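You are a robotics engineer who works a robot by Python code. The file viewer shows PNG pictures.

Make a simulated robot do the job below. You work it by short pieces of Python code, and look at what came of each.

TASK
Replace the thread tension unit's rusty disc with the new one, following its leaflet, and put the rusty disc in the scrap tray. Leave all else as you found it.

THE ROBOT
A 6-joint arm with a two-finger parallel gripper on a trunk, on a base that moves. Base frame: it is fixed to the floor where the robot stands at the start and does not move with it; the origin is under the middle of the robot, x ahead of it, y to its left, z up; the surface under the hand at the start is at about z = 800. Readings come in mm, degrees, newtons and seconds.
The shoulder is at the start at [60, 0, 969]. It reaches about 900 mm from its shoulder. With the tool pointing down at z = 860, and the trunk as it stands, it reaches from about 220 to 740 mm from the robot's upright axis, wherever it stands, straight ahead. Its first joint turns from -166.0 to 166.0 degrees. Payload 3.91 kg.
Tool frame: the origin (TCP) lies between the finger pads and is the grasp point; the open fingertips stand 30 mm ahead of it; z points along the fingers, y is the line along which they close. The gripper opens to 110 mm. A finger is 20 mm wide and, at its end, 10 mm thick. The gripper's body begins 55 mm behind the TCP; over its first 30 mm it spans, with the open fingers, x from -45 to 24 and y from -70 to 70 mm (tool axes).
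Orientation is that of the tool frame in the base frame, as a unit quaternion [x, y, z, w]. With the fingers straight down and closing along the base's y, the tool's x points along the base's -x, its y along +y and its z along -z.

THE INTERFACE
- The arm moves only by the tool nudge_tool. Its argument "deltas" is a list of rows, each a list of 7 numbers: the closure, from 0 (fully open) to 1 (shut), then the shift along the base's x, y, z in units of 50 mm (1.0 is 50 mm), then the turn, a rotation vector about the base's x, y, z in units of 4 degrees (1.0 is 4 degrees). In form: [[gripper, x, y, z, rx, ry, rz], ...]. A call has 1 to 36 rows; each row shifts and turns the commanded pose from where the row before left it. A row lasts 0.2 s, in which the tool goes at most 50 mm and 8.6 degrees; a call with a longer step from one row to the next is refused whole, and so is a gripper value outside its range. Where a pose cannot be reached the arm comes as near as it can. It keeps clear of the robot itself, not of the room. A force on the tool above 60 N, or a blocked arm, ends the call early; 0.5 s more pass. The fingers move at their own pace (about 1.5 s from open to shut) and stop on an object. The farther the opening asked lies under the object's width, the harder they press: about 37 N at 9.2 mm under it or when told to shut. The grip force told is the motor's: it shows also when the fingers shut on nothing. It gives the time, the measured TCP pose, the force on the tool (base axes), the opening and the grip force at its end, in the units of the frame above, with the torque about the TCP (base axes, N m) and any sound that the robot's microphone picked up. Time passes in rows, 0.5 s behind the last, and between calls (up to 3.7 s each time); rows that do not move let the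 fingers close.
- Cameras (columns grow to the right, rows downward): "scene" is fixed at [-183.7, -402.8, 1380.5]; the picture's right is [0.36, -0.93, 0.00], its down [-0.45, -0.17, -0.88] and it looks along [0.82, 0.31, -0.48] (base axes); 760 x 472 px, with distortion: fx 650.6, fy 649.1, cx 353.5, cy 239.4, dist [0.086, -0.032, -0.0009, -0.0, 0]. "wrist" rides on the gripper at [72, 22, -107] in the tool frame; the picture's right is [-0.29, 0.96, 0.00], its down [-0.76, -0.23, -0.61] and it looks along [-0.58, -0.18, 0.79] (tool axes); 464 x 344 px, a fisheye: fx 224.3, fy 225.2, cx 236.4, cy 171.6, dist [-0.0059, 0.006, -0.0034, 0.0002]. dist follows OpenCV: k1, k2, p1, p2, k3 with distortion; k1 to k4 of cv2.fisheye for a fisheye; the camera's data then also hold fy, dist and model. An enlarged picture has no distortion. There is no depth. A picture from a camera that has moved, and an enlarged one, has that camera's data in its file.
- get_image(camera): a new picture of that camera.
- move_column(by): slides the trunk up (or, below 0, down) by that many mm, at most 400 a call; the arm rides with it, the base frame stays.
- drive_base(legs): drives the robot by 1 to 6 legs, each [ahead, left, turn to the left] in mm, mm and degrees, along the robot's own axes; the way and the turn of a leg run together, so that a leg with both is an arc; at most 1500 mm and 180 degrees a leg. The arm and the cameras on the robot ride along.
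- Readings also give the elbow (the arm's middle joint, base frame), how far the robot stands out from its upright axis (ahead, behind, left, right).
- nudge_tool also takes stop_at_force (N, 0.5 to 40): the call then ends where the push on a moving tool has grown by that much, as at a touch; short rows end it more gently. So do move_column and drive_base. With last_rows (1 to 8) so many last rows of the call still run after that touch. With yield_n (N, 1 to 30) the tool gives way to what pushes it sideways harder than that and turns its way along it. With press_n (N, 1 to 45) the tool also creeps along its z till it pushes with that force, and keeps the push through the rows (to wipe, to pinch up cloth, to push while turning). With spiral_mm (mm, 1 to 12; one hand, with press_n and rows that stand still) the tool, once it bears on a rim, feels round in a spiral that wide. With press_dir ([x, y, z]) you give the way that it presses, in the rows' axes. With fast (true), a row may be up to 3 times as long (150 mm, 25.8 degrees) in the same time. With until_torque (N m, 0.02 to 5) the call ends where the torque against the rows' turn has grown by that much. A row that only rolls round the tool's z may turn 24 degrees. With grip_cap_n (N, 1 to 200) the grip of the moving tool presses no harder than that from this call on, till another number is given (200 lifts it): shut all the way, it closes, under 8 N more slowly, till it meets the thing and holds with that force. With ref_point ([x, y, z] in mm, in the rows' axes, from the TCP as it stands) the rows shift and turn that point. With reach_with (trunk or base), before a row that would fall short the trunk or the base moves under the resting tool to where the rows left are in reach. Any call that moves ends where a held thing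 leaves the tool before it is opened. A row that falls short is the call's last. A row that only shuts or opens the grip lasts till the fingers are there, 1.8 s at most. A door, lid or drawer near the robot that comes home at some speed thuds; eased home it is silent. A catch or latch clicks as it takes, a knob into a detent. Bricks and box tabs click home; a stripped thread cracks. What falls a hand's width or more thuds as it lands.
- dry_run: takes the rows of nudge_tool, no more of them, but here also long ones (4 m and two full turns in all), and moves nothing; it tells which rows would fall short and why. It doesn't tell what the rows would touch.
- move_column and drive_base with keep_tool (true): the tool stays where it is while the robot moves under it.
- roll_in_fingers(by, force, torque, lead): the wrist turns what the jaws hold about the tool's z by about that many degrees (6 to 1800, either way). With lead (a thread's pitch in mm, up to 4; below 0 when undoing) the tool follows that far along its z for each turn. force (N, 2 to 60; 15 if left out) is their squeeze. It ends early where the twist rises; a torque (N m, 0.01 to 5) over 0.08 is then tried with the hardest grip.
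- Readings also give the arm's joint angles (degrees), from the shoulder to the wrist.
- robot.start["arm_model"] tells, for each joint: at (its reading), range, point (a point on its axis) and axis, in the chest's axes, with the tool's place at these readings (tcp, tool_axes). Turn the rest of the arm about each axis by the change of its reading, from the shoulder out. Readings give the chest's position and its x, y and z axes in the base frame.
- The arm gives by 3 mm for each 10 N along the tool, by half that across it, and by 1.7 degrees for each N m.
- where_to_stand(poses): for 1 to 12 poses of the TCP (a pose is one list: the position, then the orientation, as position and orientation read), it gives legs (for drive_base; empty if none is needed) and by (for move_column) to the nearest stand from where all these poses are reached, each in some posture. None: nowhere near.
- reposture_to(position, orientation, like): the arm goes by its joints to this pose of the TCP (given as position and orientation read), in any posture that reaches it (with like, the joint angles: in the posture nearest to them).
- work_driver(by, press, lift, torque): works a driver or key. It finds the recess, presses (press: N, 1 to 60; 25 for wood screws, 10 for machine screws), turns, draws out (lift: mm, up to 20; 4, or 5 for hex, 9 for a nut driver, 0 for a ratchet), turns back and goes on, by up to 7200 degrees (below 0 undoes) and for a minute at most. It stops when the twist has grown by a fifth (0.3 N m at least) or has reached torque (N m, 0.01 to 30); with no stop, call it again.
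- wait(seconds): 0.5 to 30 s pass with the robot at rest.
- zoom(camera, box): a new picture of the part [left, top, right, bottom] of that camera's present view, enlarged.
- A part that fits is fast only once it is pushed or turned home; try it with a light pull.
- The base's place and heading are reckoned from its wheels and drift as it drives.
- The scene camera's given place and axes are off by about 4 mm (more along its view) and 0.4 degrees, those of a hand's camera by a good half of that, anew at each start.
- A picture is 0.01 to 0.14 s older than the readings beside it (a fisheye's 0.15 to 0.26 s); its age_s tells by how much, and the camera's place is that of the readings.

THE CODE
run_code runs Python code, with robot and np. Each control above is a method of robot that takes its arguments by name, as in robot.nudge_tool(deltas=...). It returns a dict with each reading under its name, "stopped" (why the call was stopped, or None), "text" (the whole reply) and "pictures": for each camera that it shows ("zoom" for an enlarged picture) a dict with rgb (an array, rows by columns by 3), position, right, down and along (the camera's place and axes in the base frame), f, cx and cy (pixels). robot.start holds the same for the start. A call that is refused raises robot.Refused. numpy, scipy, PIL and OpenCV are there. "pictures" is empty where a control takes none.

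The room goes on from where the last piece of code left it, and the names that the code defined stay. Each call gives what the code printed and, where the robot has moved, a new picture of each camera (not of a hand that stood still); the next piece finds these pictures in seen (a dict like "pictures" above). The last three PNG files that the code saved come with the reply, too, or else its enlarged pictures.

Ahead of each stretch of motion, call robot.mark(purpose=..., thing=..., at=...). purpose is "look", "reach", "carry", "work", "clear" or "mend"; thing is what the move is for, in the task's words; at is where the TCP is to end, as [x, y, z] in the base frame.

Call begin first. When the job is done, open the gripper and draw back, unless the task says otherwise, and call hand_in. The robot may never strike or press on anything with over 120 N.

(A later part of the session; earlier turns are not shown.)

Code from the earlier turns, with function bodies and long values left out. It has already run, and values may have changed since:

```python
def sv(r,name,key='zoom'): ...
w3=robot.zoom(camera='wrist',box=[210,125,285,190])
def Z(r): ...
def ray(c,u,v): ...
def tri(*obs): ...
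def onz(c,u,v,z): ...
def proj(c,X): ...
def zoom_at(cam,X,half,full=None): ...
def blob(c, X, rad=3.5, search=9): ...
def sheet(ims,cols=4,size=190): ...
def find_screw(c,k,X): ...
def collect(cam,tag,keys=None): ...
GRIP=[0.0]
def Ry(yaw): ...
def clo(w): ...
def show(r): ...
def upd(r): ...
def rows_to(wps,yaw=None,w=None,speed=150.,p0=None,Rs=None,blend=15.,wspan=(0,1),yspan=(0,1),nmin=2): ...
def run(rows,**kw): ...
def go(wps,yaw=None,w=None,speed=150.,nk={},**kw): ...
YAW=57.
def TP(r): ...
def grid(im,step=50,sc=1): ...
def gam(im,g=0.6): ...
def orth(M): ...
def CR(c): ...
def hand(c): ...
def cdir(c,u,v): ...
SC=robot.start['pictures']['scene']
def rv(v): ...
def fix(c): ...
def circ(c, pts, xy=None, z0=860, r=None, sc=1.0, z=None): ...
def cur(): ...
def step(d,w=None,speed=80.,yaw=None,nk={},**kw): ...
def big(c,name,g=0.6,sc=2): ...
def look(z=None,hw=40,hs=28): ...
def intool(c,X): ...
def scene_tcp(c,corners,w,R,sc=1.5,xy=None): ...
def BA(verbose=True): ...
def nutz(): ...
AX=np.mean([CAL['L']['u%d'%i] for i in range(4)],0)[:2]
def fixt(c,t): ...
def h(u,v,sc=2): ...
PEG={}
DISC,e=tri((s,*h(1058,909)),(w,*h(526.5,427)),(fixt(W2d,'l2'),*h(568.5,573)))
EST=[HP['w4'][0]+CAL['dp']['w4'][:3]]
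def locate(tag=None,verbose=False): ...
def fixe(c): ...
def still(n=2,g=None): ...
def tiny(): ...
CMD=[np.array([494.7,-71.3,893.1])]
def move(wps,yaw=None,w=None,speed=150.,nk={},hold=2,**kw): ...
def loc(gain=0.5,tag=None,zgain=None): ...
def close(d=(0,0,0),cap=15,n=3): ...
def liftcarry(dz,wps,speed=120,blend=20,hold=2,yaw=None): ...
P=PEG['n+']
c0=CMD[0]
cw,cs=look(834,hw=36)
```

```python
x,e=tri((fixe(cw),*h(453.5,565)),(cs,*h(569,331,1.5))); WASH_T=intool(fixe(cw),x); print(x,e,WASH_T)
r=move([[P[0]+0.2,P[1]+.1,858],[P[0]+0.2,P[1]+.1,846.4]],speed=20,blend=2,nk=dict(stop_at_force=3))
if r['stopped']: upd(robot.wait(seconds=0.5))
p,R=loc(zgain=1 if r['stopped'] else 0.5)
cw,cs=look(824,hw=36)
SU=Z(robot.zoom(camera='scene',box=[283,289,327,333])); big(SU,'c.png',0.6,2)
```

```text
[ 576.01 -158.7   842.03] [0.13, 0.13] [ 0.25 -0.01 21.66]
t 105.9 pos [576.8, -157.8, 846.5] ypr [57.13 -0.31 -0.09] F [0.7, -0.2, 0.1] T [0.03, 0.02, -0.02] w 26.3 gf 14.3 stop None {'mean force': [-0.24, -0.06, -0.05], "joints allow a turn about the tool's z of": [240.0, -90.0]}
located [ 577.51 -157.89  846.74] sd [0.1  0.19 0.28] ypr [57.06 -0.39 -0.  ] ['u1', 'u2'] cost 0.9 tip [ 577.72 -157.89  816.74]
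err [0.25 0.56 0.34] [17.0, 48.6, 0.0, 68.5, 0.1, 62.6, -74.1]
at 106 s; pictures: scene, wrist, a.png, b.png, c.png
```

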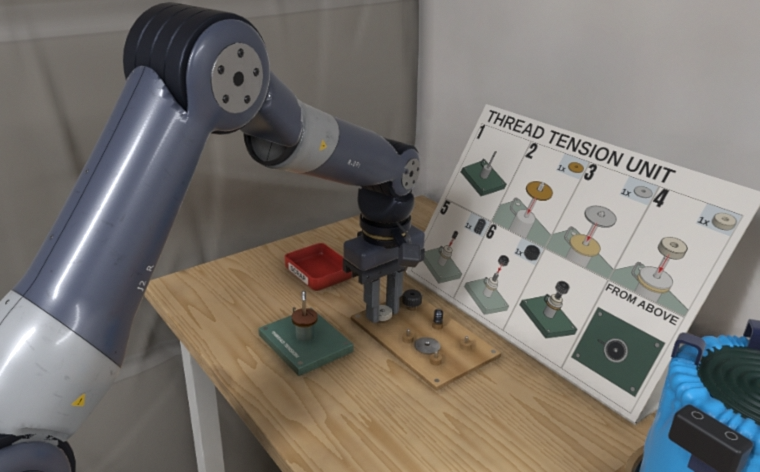

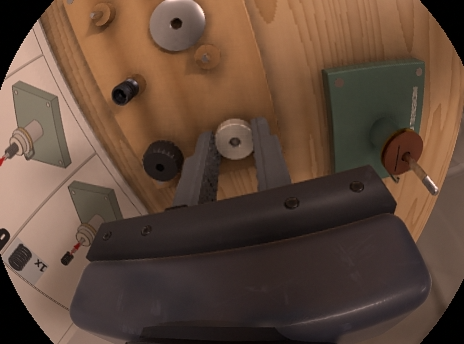

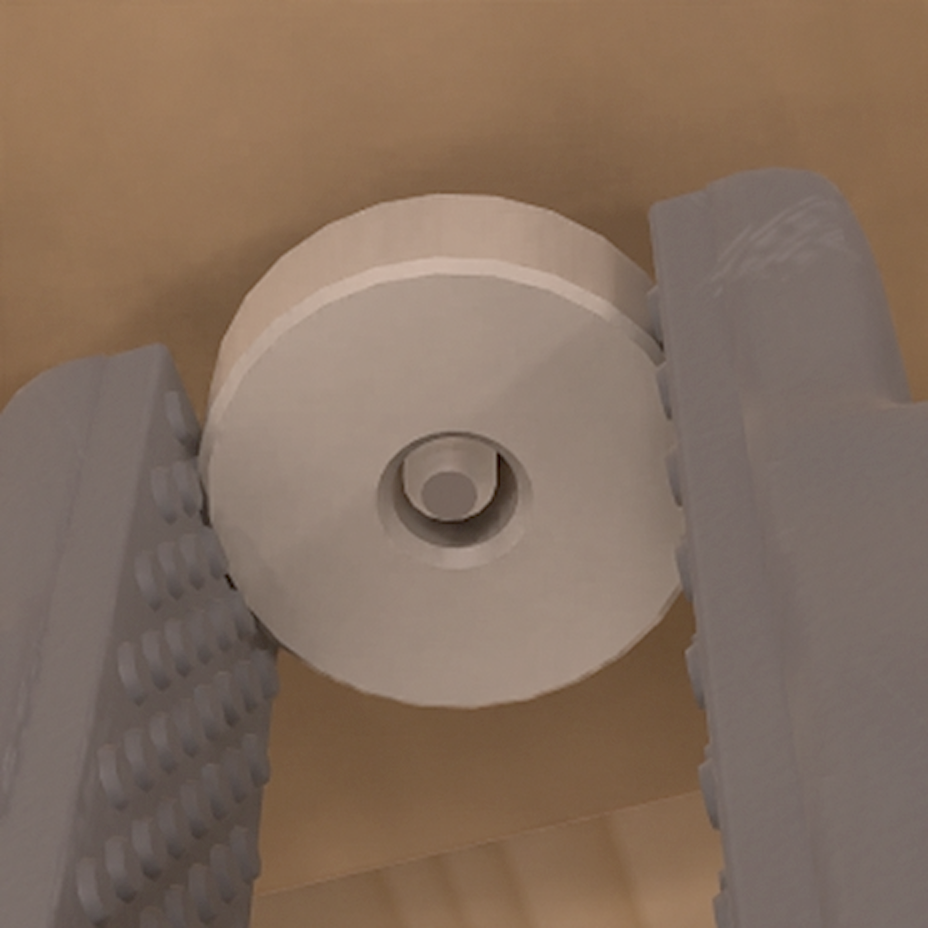

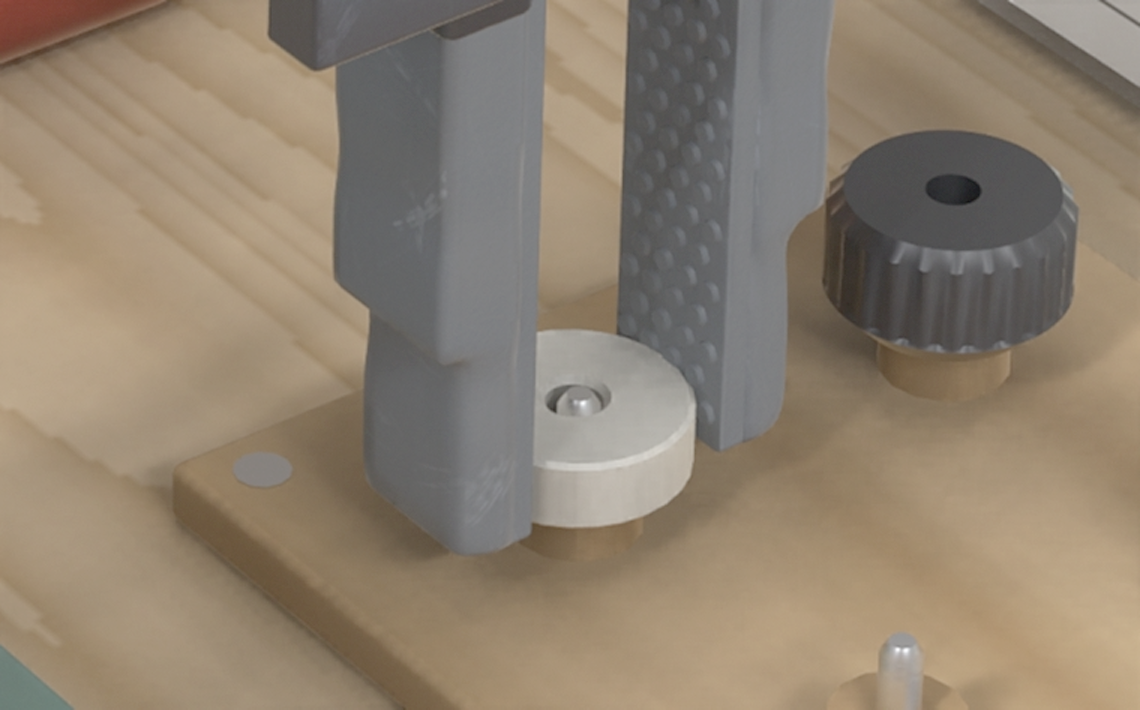

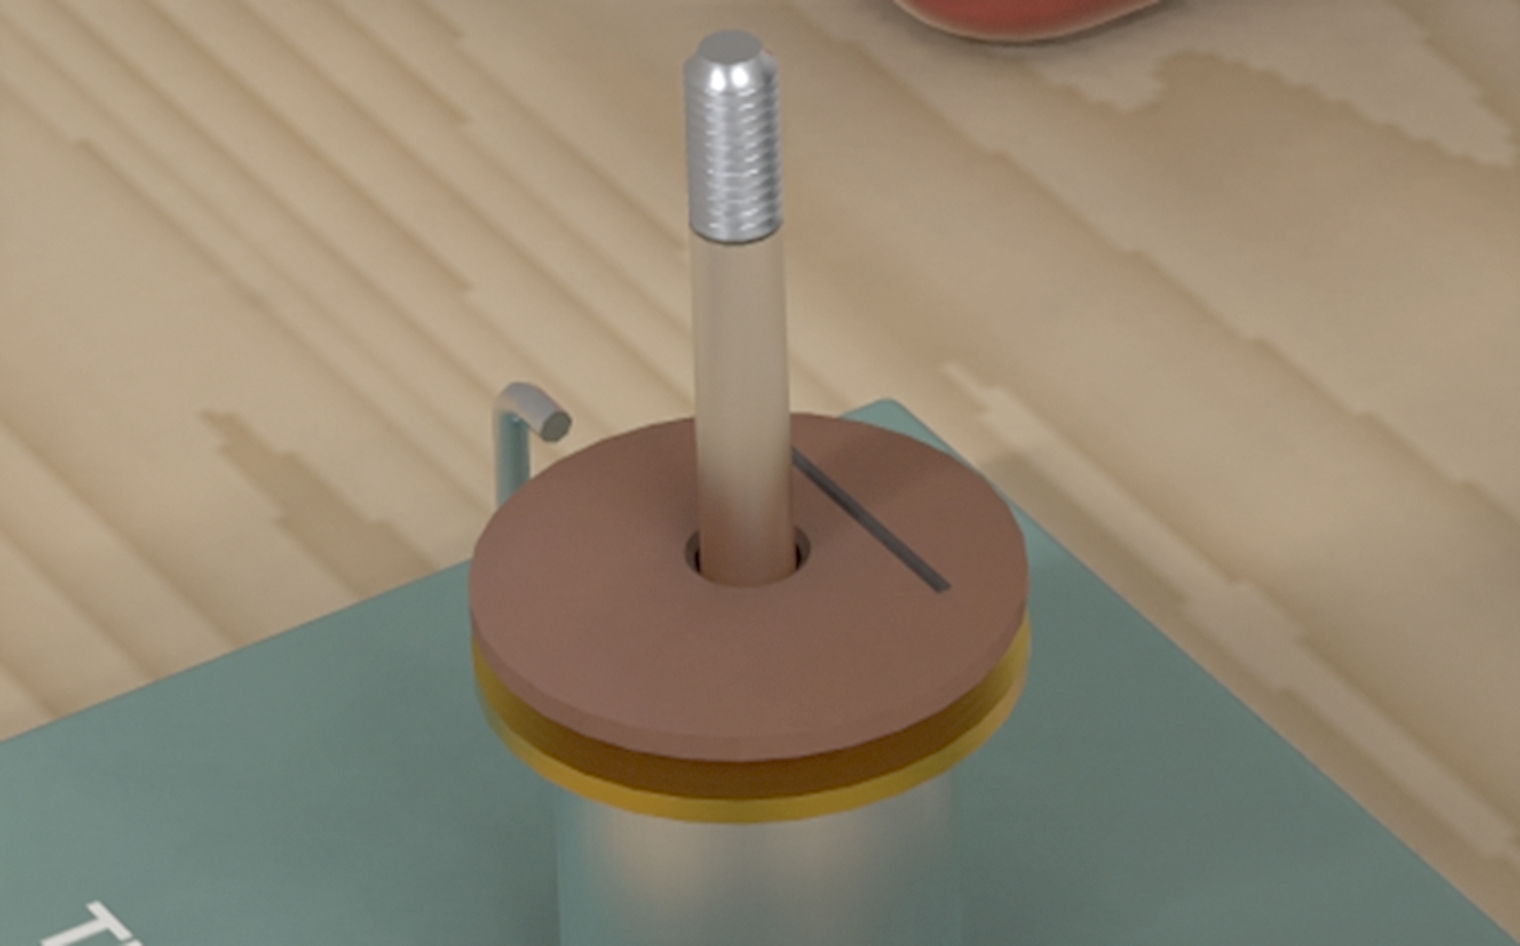

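```python
WASH_PARK=EST[0].copy(); c0=CMD[0]; SU_rust=SU
robot.mark(purpose='clear',thing='white washer on its parking peg',at=[c0[0],c0[1],880])
run(still(1,clo(37)))
robot.mark(purpose='reach',thing='rusty disc',at=[AX[0],AX[1],874.8])
r=move([[c0[0],c0[1],930],[AX[0],AX[1]-.5,948],[AX[0],AX[1]-.5,888]],yaw=YAW,w=48,wspan=(0.35,1),speed=140,blend=22)
p,R=loc(tag='wa')
r=move([[AX[0],AX[1],884],[AX[0],AX[1],874.7]],speed=22,blend=2)
p,R=loc()
cw,cs=look(850,hw=44)
```

```text
t 106.5 pos [576.7, -158.1, 846.8] ypr [57.13 -0.26  0.01] F [0.0, -0.2, 0.2] T [-0.01, 0.01, 0.02] w 37.3 gf 0.1 stop None {'mean force': [0.16, -0.04, 0.12], "joints allow a turn about the tool's z of": [240.0, -90.0]}
t 109.8 pos [492.5, -70.2, 887.6] ypr [56.87 -0.21 -0.15] F [0.2, 0.2, -1.1] T [0.01, 0.01, -0.01] w 48.1 gf 0.0 stop None {'mean force': [0.3, 0.02, -0.48], "joints allow a turn about the tool's z of": [230.0, -100.0]}
located [493.53 -71.48 886.85] sd [0.07 0.08 0.14] ypr [56.99 -0.22 -0.09] ['b0', 'b3', 'u1', 'u2', 'u3'] cost 2.5 tip [493.65 -71.52 856.86]
err [-0.19  0.78 -1.14] [9.4, 31.9, 0.0, 89.5, 0.0, 58.3, -66.5]
t 111.3 pos [492.9, -72.5, 875.4] ypr [56.87 -0.31 -0.09] F [0.2, -0.2, -0.6] T [-0.02, 0.05, 0.02] w 48.1 gf 0.1 stop None {'mean force': [-0.2, 0.06, 0.22], "joints allow a turn about the tool's z of": [230.0, -100.0]}
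located [494.01 -72.81 875.28] sd [0.07 0.07 0.13] ypr [57.03 -0.23 -0.05] ['b0', 'b3', 'u1', 'u2', 'u3'] cost 2.2 tip [494.13 -72.83 845.28]
err [ 0.29 -1.03  0.58] [9.6, 33.1, 0.0, 90.1, 0.0, 56.6, -66.6]
at 111 s; pictures: scene, wrist, a.png, b.png
```

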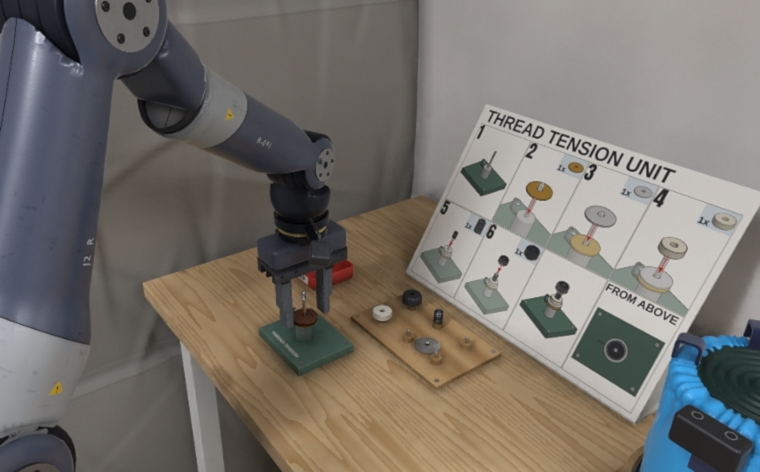

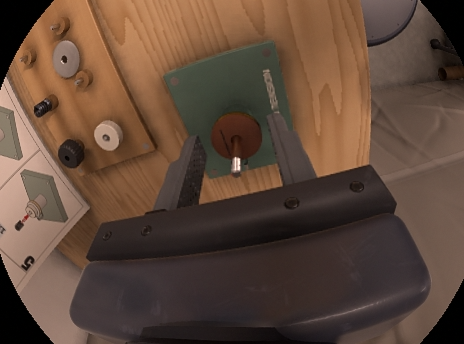

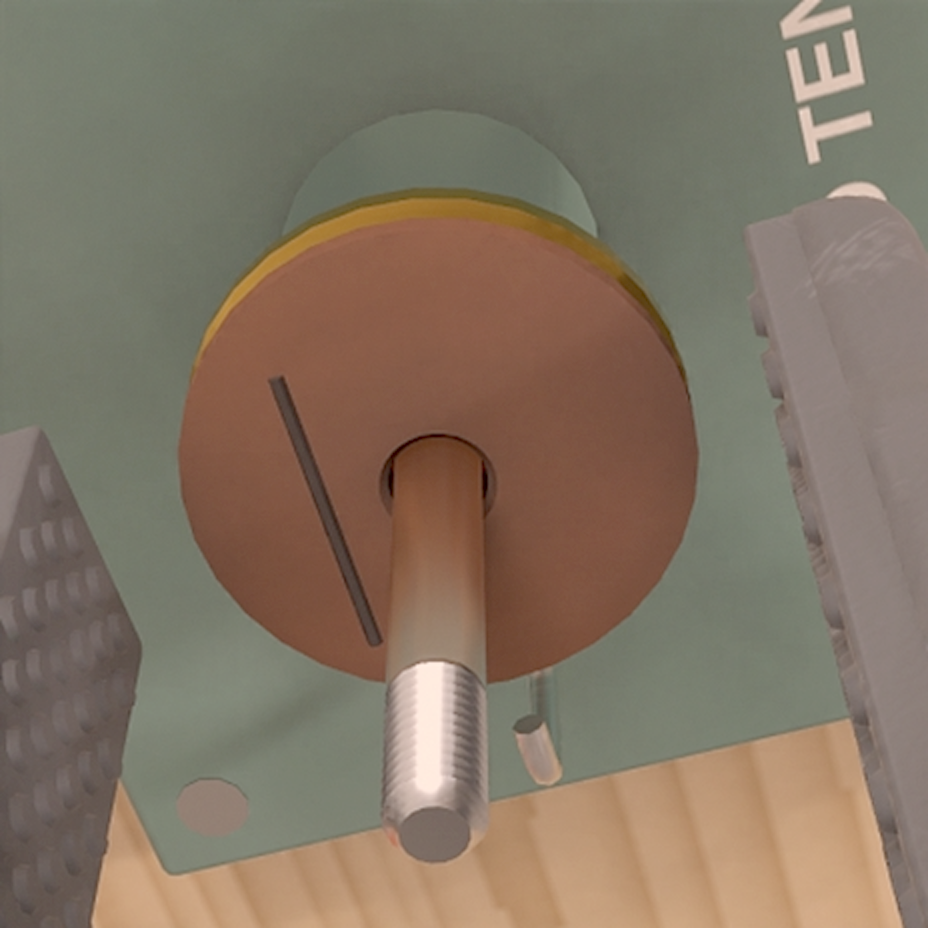

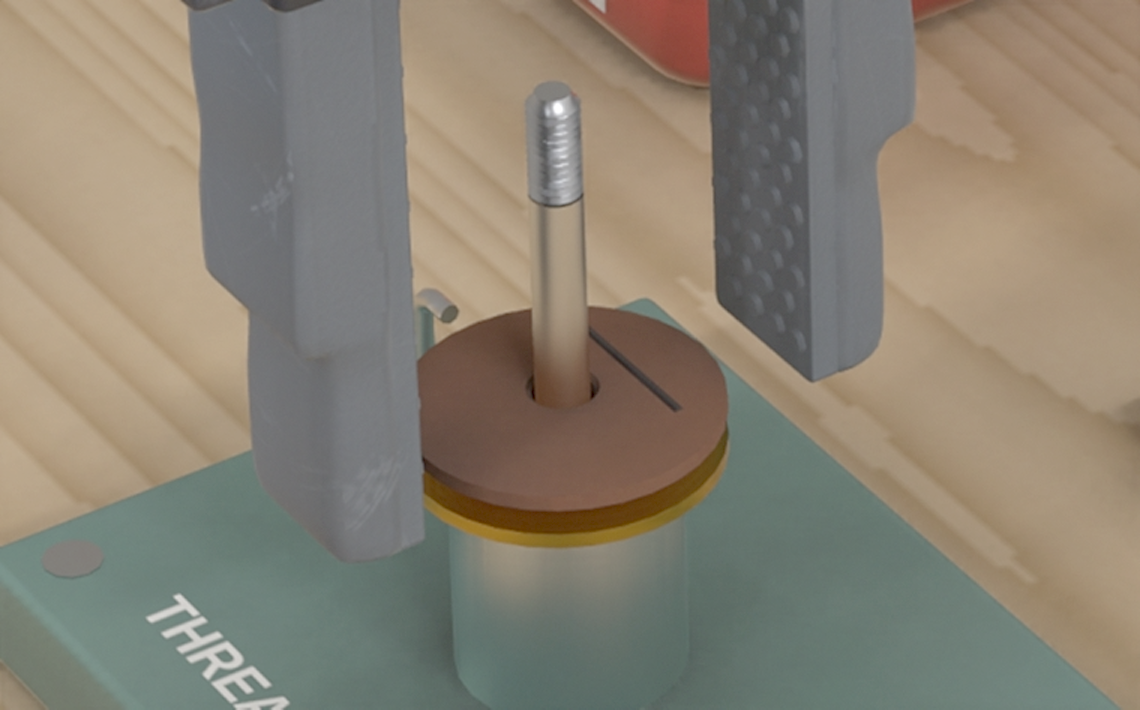

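```python
print(scene_tcp(cs,{(1,1):(424.5,541),(1,-1):(812,382),(-1,-1):(716.5,302)},48.1,EST[1],xy=EST[0][:2]))
r=close([-0.1,0.35,-0.3],20)
p,R=loc()
cw,cs=look(850,hw=44)
```

```text
(array([494.05, -72.9 , 875.34]), np.float64(1.042681664490317))
t 113.0 pos [494.0, -70.6, 875.4] ypr [56.87 -0.11 -0.2 ] F [1.1, 0.7, 2.3] T [0.04, 0.0, -0.02] w 35.2 gf 17.5 stop None {'mean force': [0.63, 0.21, 1.46], "joints allow a turn about the tool's z of": [230.0, -100.0]}
located [493.95 -70.78 875.03] sd [0.08 0.07 0.16] ypr [56.98 -0.13 -0.04] ['b0', 'b3', 'u1', 'u2'] cost 1.1 tip [494.02 -70.8  845.03]
err [0.13 1.16 0.34] [9.3, 33.1, 0.0, 90.1, -0.1, 56.6, -66.2]
at 113 s; pictures: scene, wrist, a.png, b.png
```

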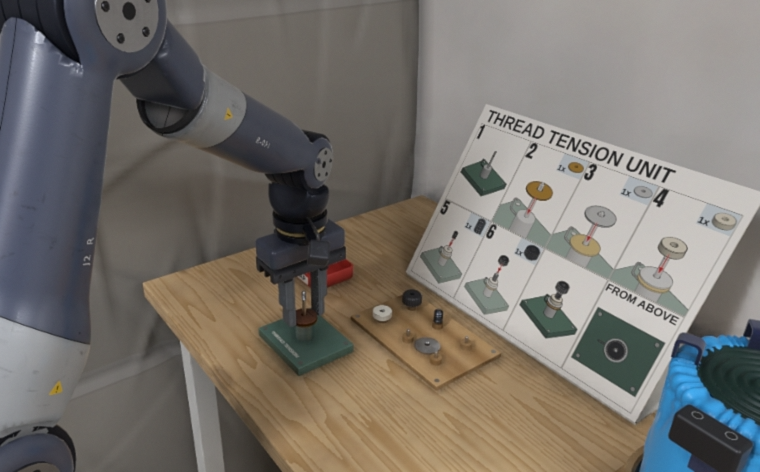

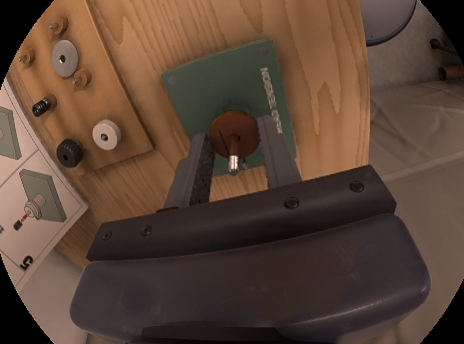

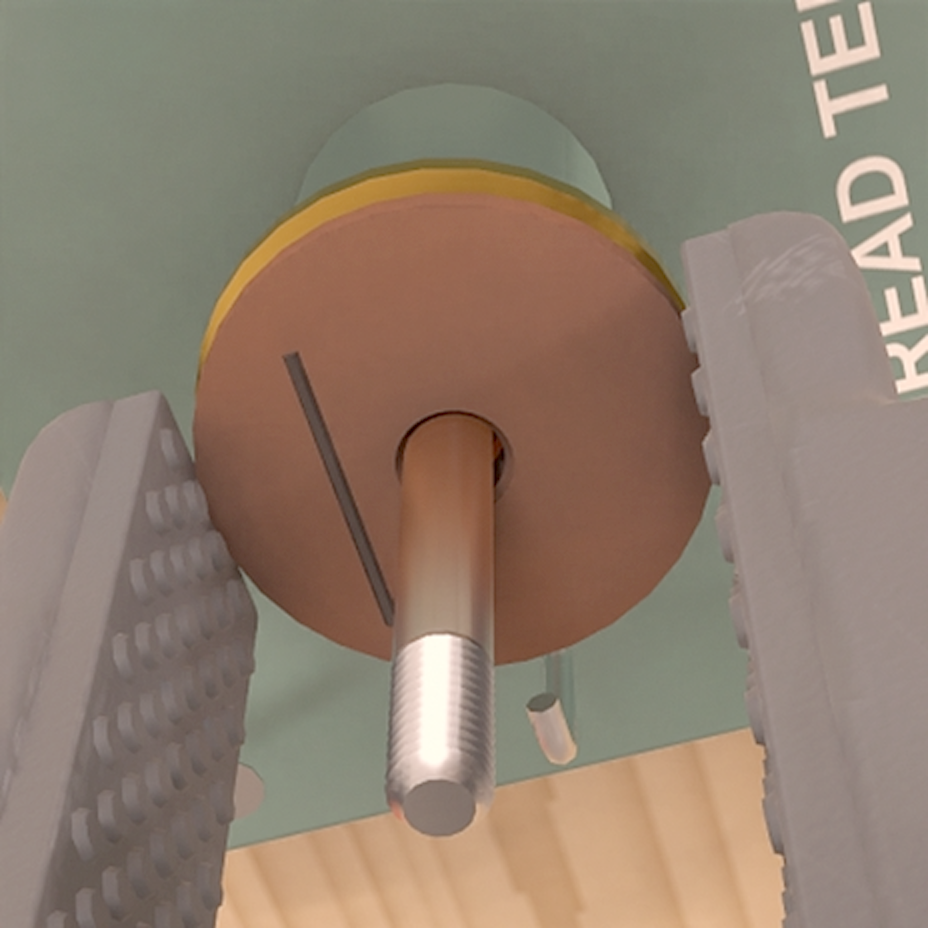

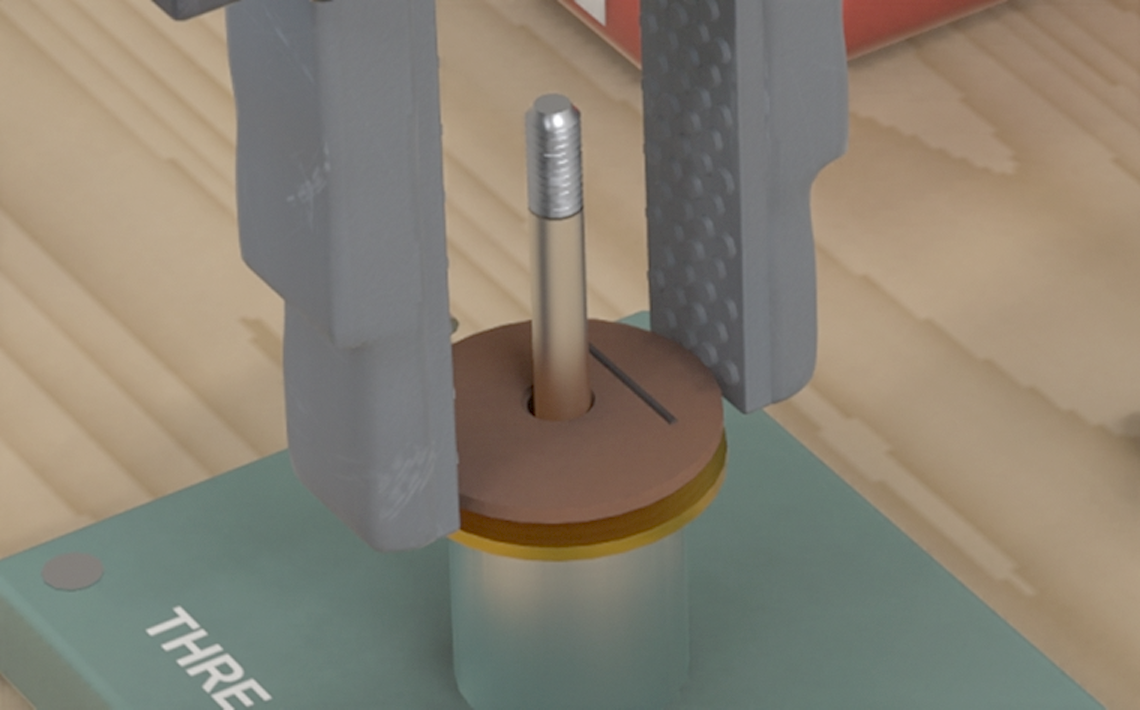

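```python
t=fixt(Z(w3),'w0')
eu=np.array([np.cos(np.radians(57)),np.sin(np.radians(57))]); ev=np.array([eu[1],-eu[0]])
for n,uv in dict(near1=(150,151),near2=(340,199),far1=(100,318),far2=(280,358),l1=(105,170),l2=(72,285),r1=(366,240),r2=(322,335)).items():
    X=onz(t,*uv,822); print(n,X,X[:2]@eu,X[:2]@ev)
print('table corner',onz(fix(SC),412,197,800))
robot.mark(purpose='carry',thing='rusty disc to the scrap tray',at=[677.5,-11.8,836])
c0=CMD[0]
r=move([[c0[0],c0[1],928]],speed=50,hold=0)
cs=fix(Z(robot.zoom(camera='scene',box=[270,270,340,340]))); tiny(); big(cs,'b.png',sc=1.5)
```

```text
near1 [626.62 -22.46 822.  ] 322.44062901914305 537.7595125925237
near2 [665.48  37.37 822.  ] 393.7810589203921 537.7644204497467
far1 [691.79 -62.85 822.  ] 324.06940898888257 614.4144495194819
far2 [731.1   -1.11 822.  ] 397.25169480406936 613.7595836678769
l1 [629.42 -40.1  822.  ] 309.1702212288195 549.7156380732256
l2 [673.81 -68.02 822.  ] 309.9422917803768 602.1526175252682
r1 [685.73  42.74 822.  ] 409.31530198547114 551.8252839741406
r2 [724.6  17.3 822. ] 409.161050827875 598.2797951180409
table corner [1025.21  -70.3   800.  ]
t 115.1 pos [494.4, -72.5, 927.8] ypr [56.87 -0.21 -0.15] F [0.7, 0.1, -1.1] T [0.0, 0.03, 0.01] w 35.2 gf 18.0 stop None {"joints allow a turn about the tool's z of": [230.0, -100.0]}
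at 115 s; pictures: scene, wrist, b.png
```

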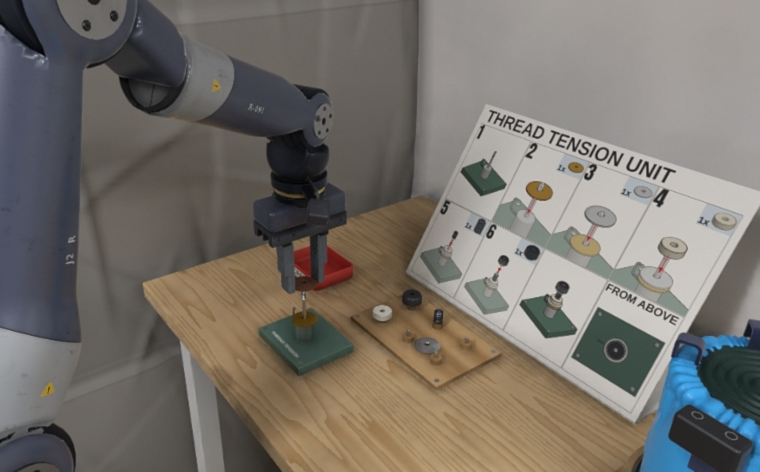

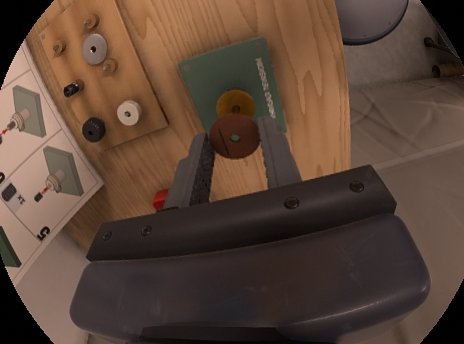

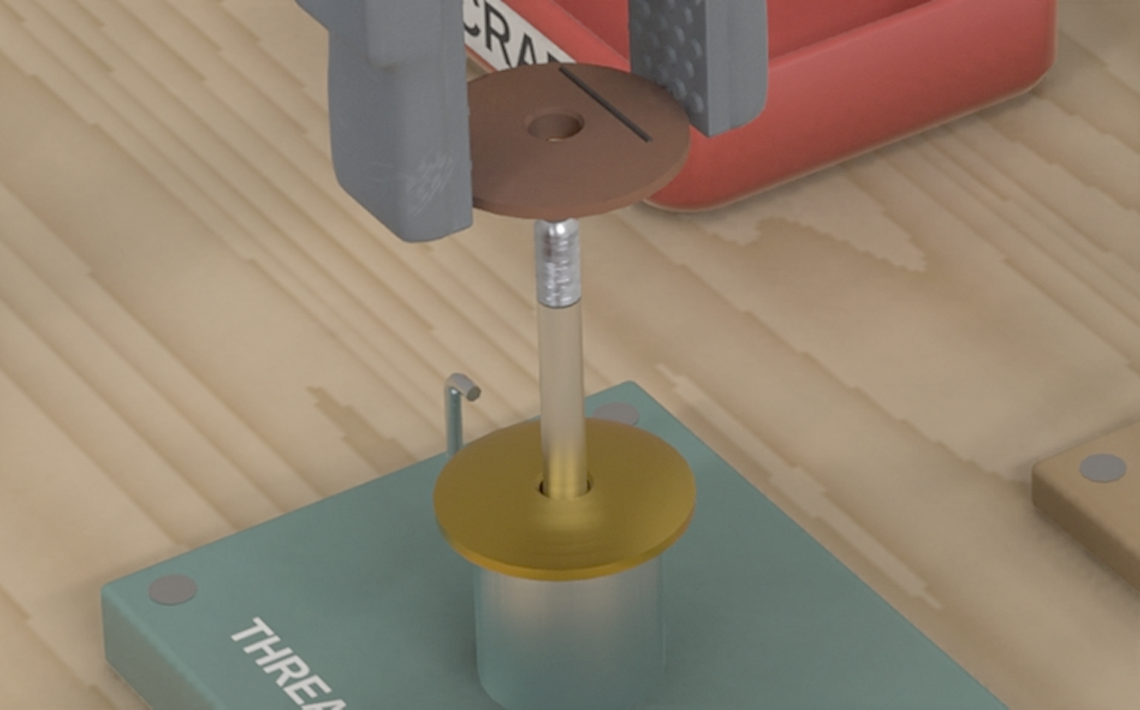

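```python
TR=np.array([678.5,-12.6]); c0=CMD[0]
r=move([[c0[0]+20,c0[1]+6,936],[TR[0],TR[1],905],[TR[0],TR[1],843]],speed=140,blend=25,hold=1)
cw,cs=look(815,hw=80,hs=40)
```

```text
t 118.2 pos [678.7, -12.9, 842.7] ypr [56.87 -0.11 -0.2 ] F [-0.7, 0.2, -1.4] T [-0.01, 0.01, -0.03] w 35.2 gf 17.2 stop None {"joints allow a turn about the tool's z of": [230.0, -110.0]}
at 118 s; pictures: scene, wrist, a.png, b.png
```

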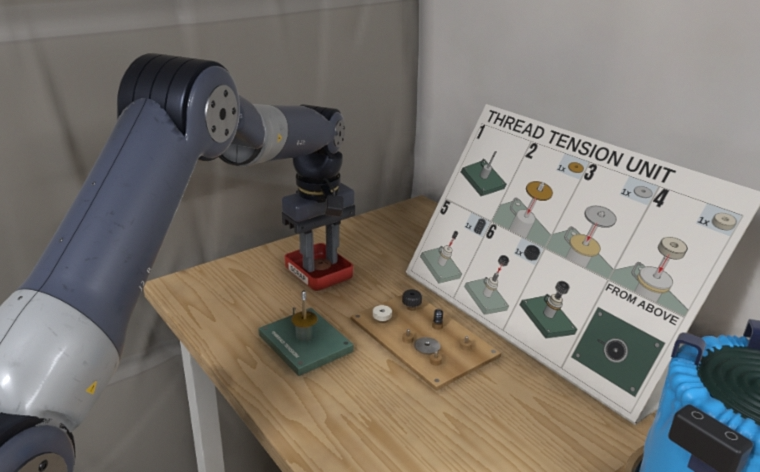

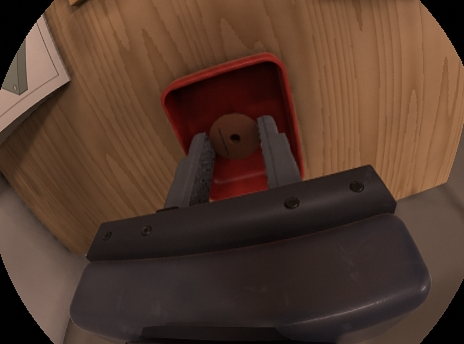

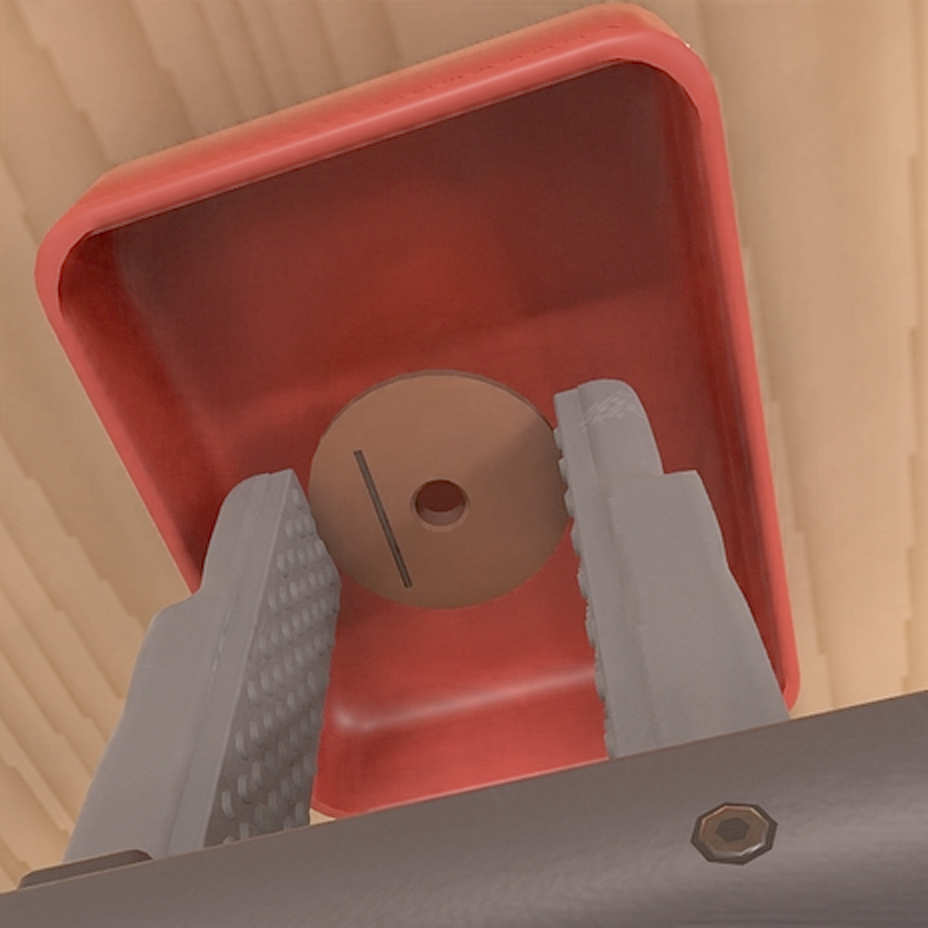

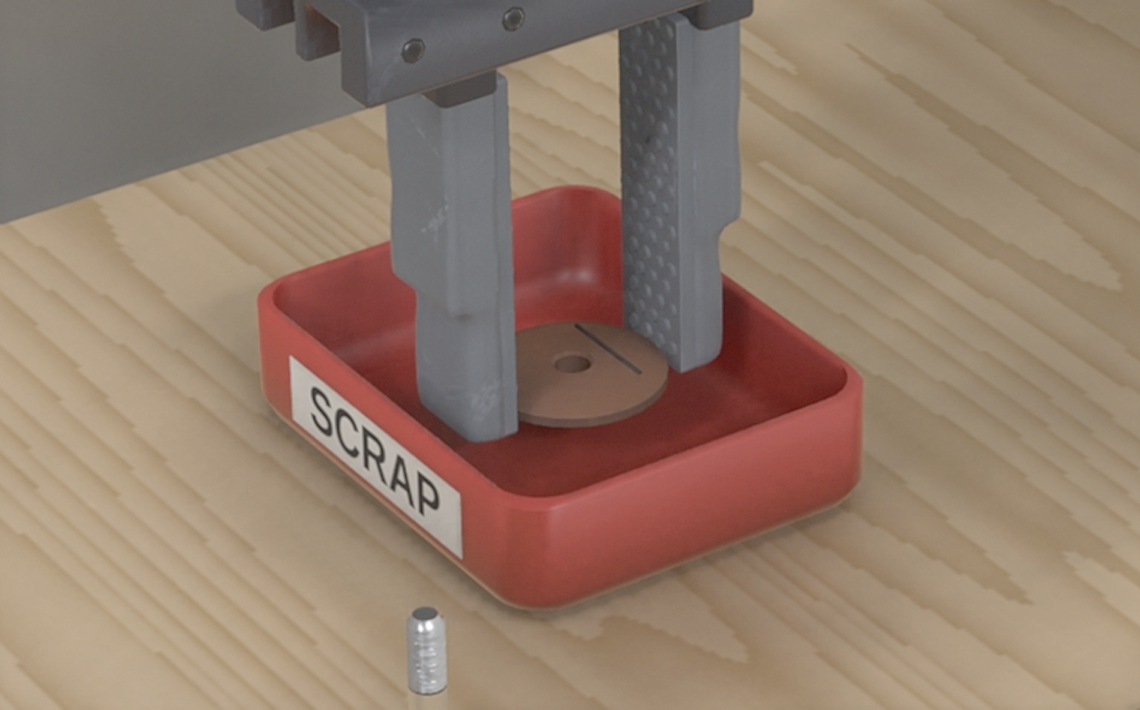

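```python
r=move([[TR[0],TR[1],833]],speed=20,hold=0,nk=dict(stop_at_force=3))
if r['stopped']: CMD[0][2]=cur()[2]
robot.mark(purpose='clear',thing='rusty disc in the scrap tray',at=[TR[0],TR[1],875])
run(still(1,clo(44)))
robot.mark(purpose='reach',thing='new disc',at=[DISC[0],DISC[1],838])
def tang(p): 
    d=np.array([p[0]-60,p[1]]); d/=np.linalg.norm(d); return np.array([-d[1],d[0]]),d
H=DISC[:2]+1.0*tang(DISC)[0]
r=move([[TR[0],TR[1],900],[H[0],H[1],900],[H[0],H[1],850]],w=48,wspan=(0.35,1),speed=160,blend=25)
p,R=loc(tag='wb')
cw,cs=look(812,hw=55,hs=32)
```

```text
t 119.2 pos [677.6, -14.2, 833.9] ypr [56.87 -0.11 -0.2 ] F [0.0, 0.2, 2.1] T [-0.01, 0.01, -0.02] w 35.2 gf 17.4 stop None {"joints allow a turn about the tool's z of": [230.0, -110.0]}
t 120.1 pos [677.6, -14.2, 833.6] ypr [56.97  0.05 -0.16] F [0.5, 0.4, 2.0] T [0.02, 0.0, 0.0] w 44.3 gf 0.1 stop None {'mean force': [-0.11, 0.09, 1.96], "joints allow a turn about the tool's z of": [230.0, -110.0]}
t 124.0 pos [540.3, -236.8, 850.0] ypr [56.97 -0.01 -0.26] F [0.2, 0.1, 0.1] T [-0.01, 0.0, -0.02] w 48.1 gf 0.1 stop None {'mean force': [0.19, 0.08, 0.07], "joints allow a turn about the tool's z of": [250.0, -90.0]}
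located [ 539.38 -237.04  850.82] sd [0.07 0.07 0.11] ypr [56.97  0.07 -0.27] ['b1', 'b2', 'u1'] cost 2.2 tip [ 539.34 -237.18  820.82]
err [-1.33 -1.34  0.82] [26.2, 47.5, 0.0, 69.7, -0.2, 62.7, -83.2]
at 124 s; pictures: scene, wrist, a.png, b.png
```

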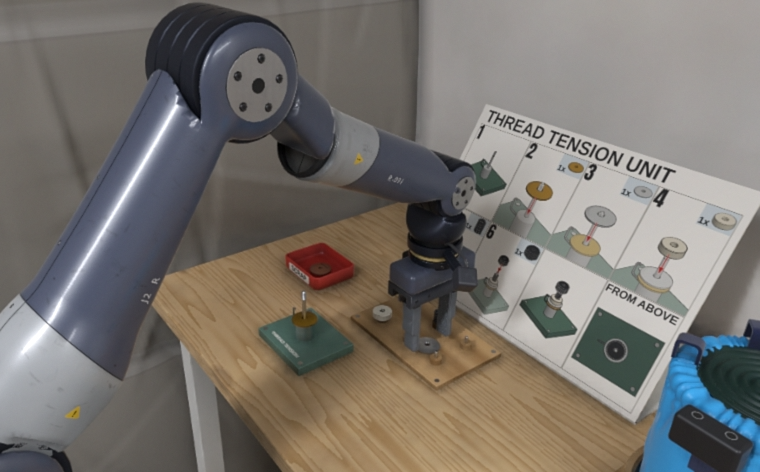

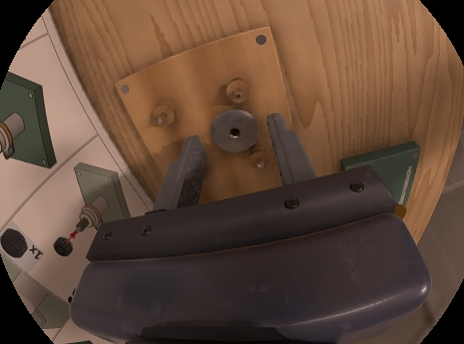

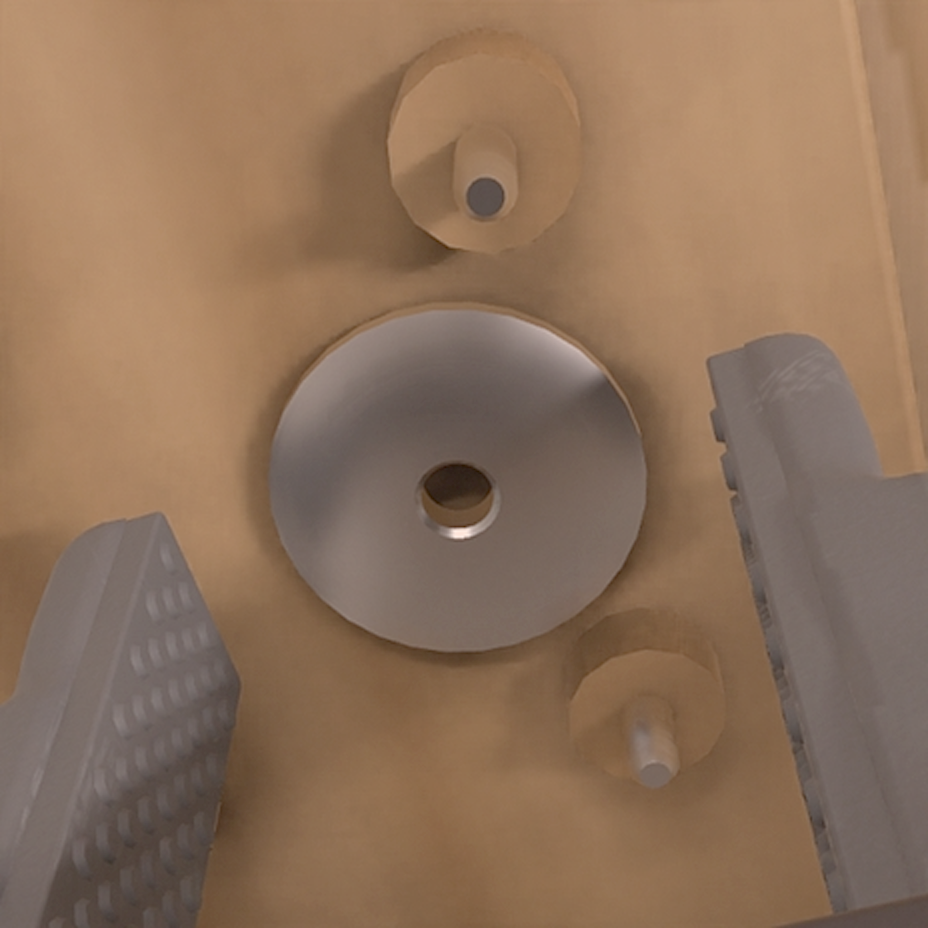

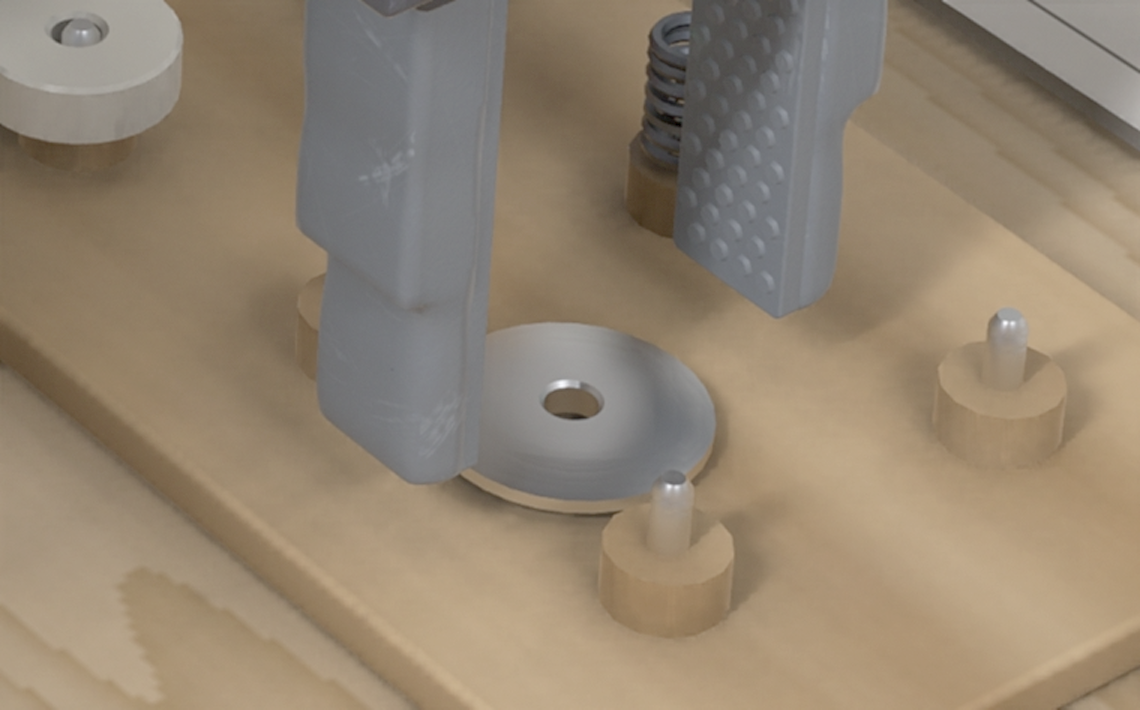

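```python
print('disc by wrist',onz(fixe(cw),*h(458,499),812.5))
c0=CMD[0]; t_,r_=tang(DISC)
r=move([c0+[*(0.3*r_),-12.9]],speed=22,nk=dict(stop_at_force=4))
if r['stopped']: upd(robot.wait(seconds=0.5))
p,R=loc(gain=0,zgain=1 if r['stopped'] else 0.5)
tiny()
```

```text
disc by wrist [ 540.17 -236.66  812.5 ]
t 125.6 pos [541.4, -236.4, 838.8] ypr [56.97 -0.26 -0.25] F [1.9, 0.1, 2.9] T [0.03, 0.0, -0.01] w 47.9 gf 0.1 stop None {'mean force': [1.82, -1.06, 2.29], "joints allow a turn about the tool's z of": [250.0, -90.0]}
located [ 540.8  -237.49  837.77] sd [0.06 0.07 0.1 ] ypr [56.97 -0.16 -0.15] ['b1', 'b2', 'u1'] cost 1.7 tip [ 540.89 -237.57  807.77]
err [ 0.62 -0.93  0.26] [26.2, 48.8, 0.0, 69.9, -0.1, 61.2, -83.2]
at 126 s; pictures: scene, wrist
```

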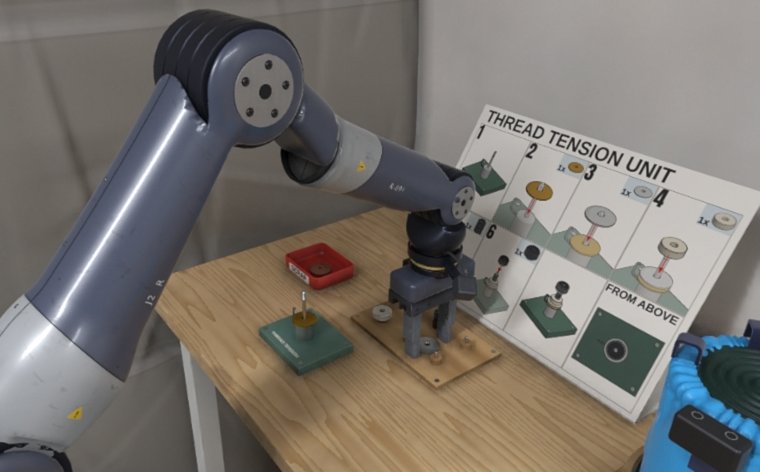

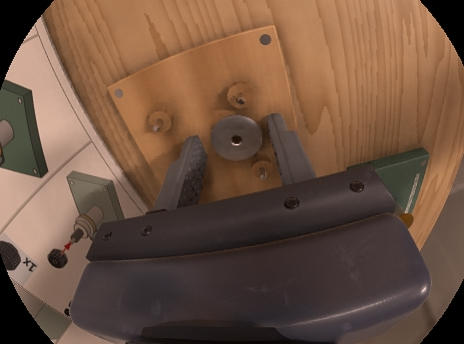

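```python
r=close(cap=28)
p,R=loc(gain=0,zgain=0)
cw,cs=look(812,hw=44,hs=28)
```

```text
t 127.0 pos [540.9, -236.0, 838.7] ypr [56.87 -0.05 -0.1 ] F [-1.8, -0.7, 5.0] T [-0.02, -0.06, 0.03] w 34.9 gf 24.5 stop None {'mean force': [-0.46, -0.25, 3.8], "joints allow a turn about the tool's z of": [250.0, -90.0]}
located [ 540.3  -237.1   837.62] sd [0.06 0.07 0.1 ] ypr [56.92 -0.06  0.05] ['b1', 'b2', 'u1'] cost 1.5 tip [ 540.33 -237.07  807.62]
err [ 0.06 -0.43 -0.02] [26.2, 48.8, 0.0, 69.8, -0.1, 61.4, -83.2]
at 127 s; pictures: scene, wrist, a.png, b.png
```

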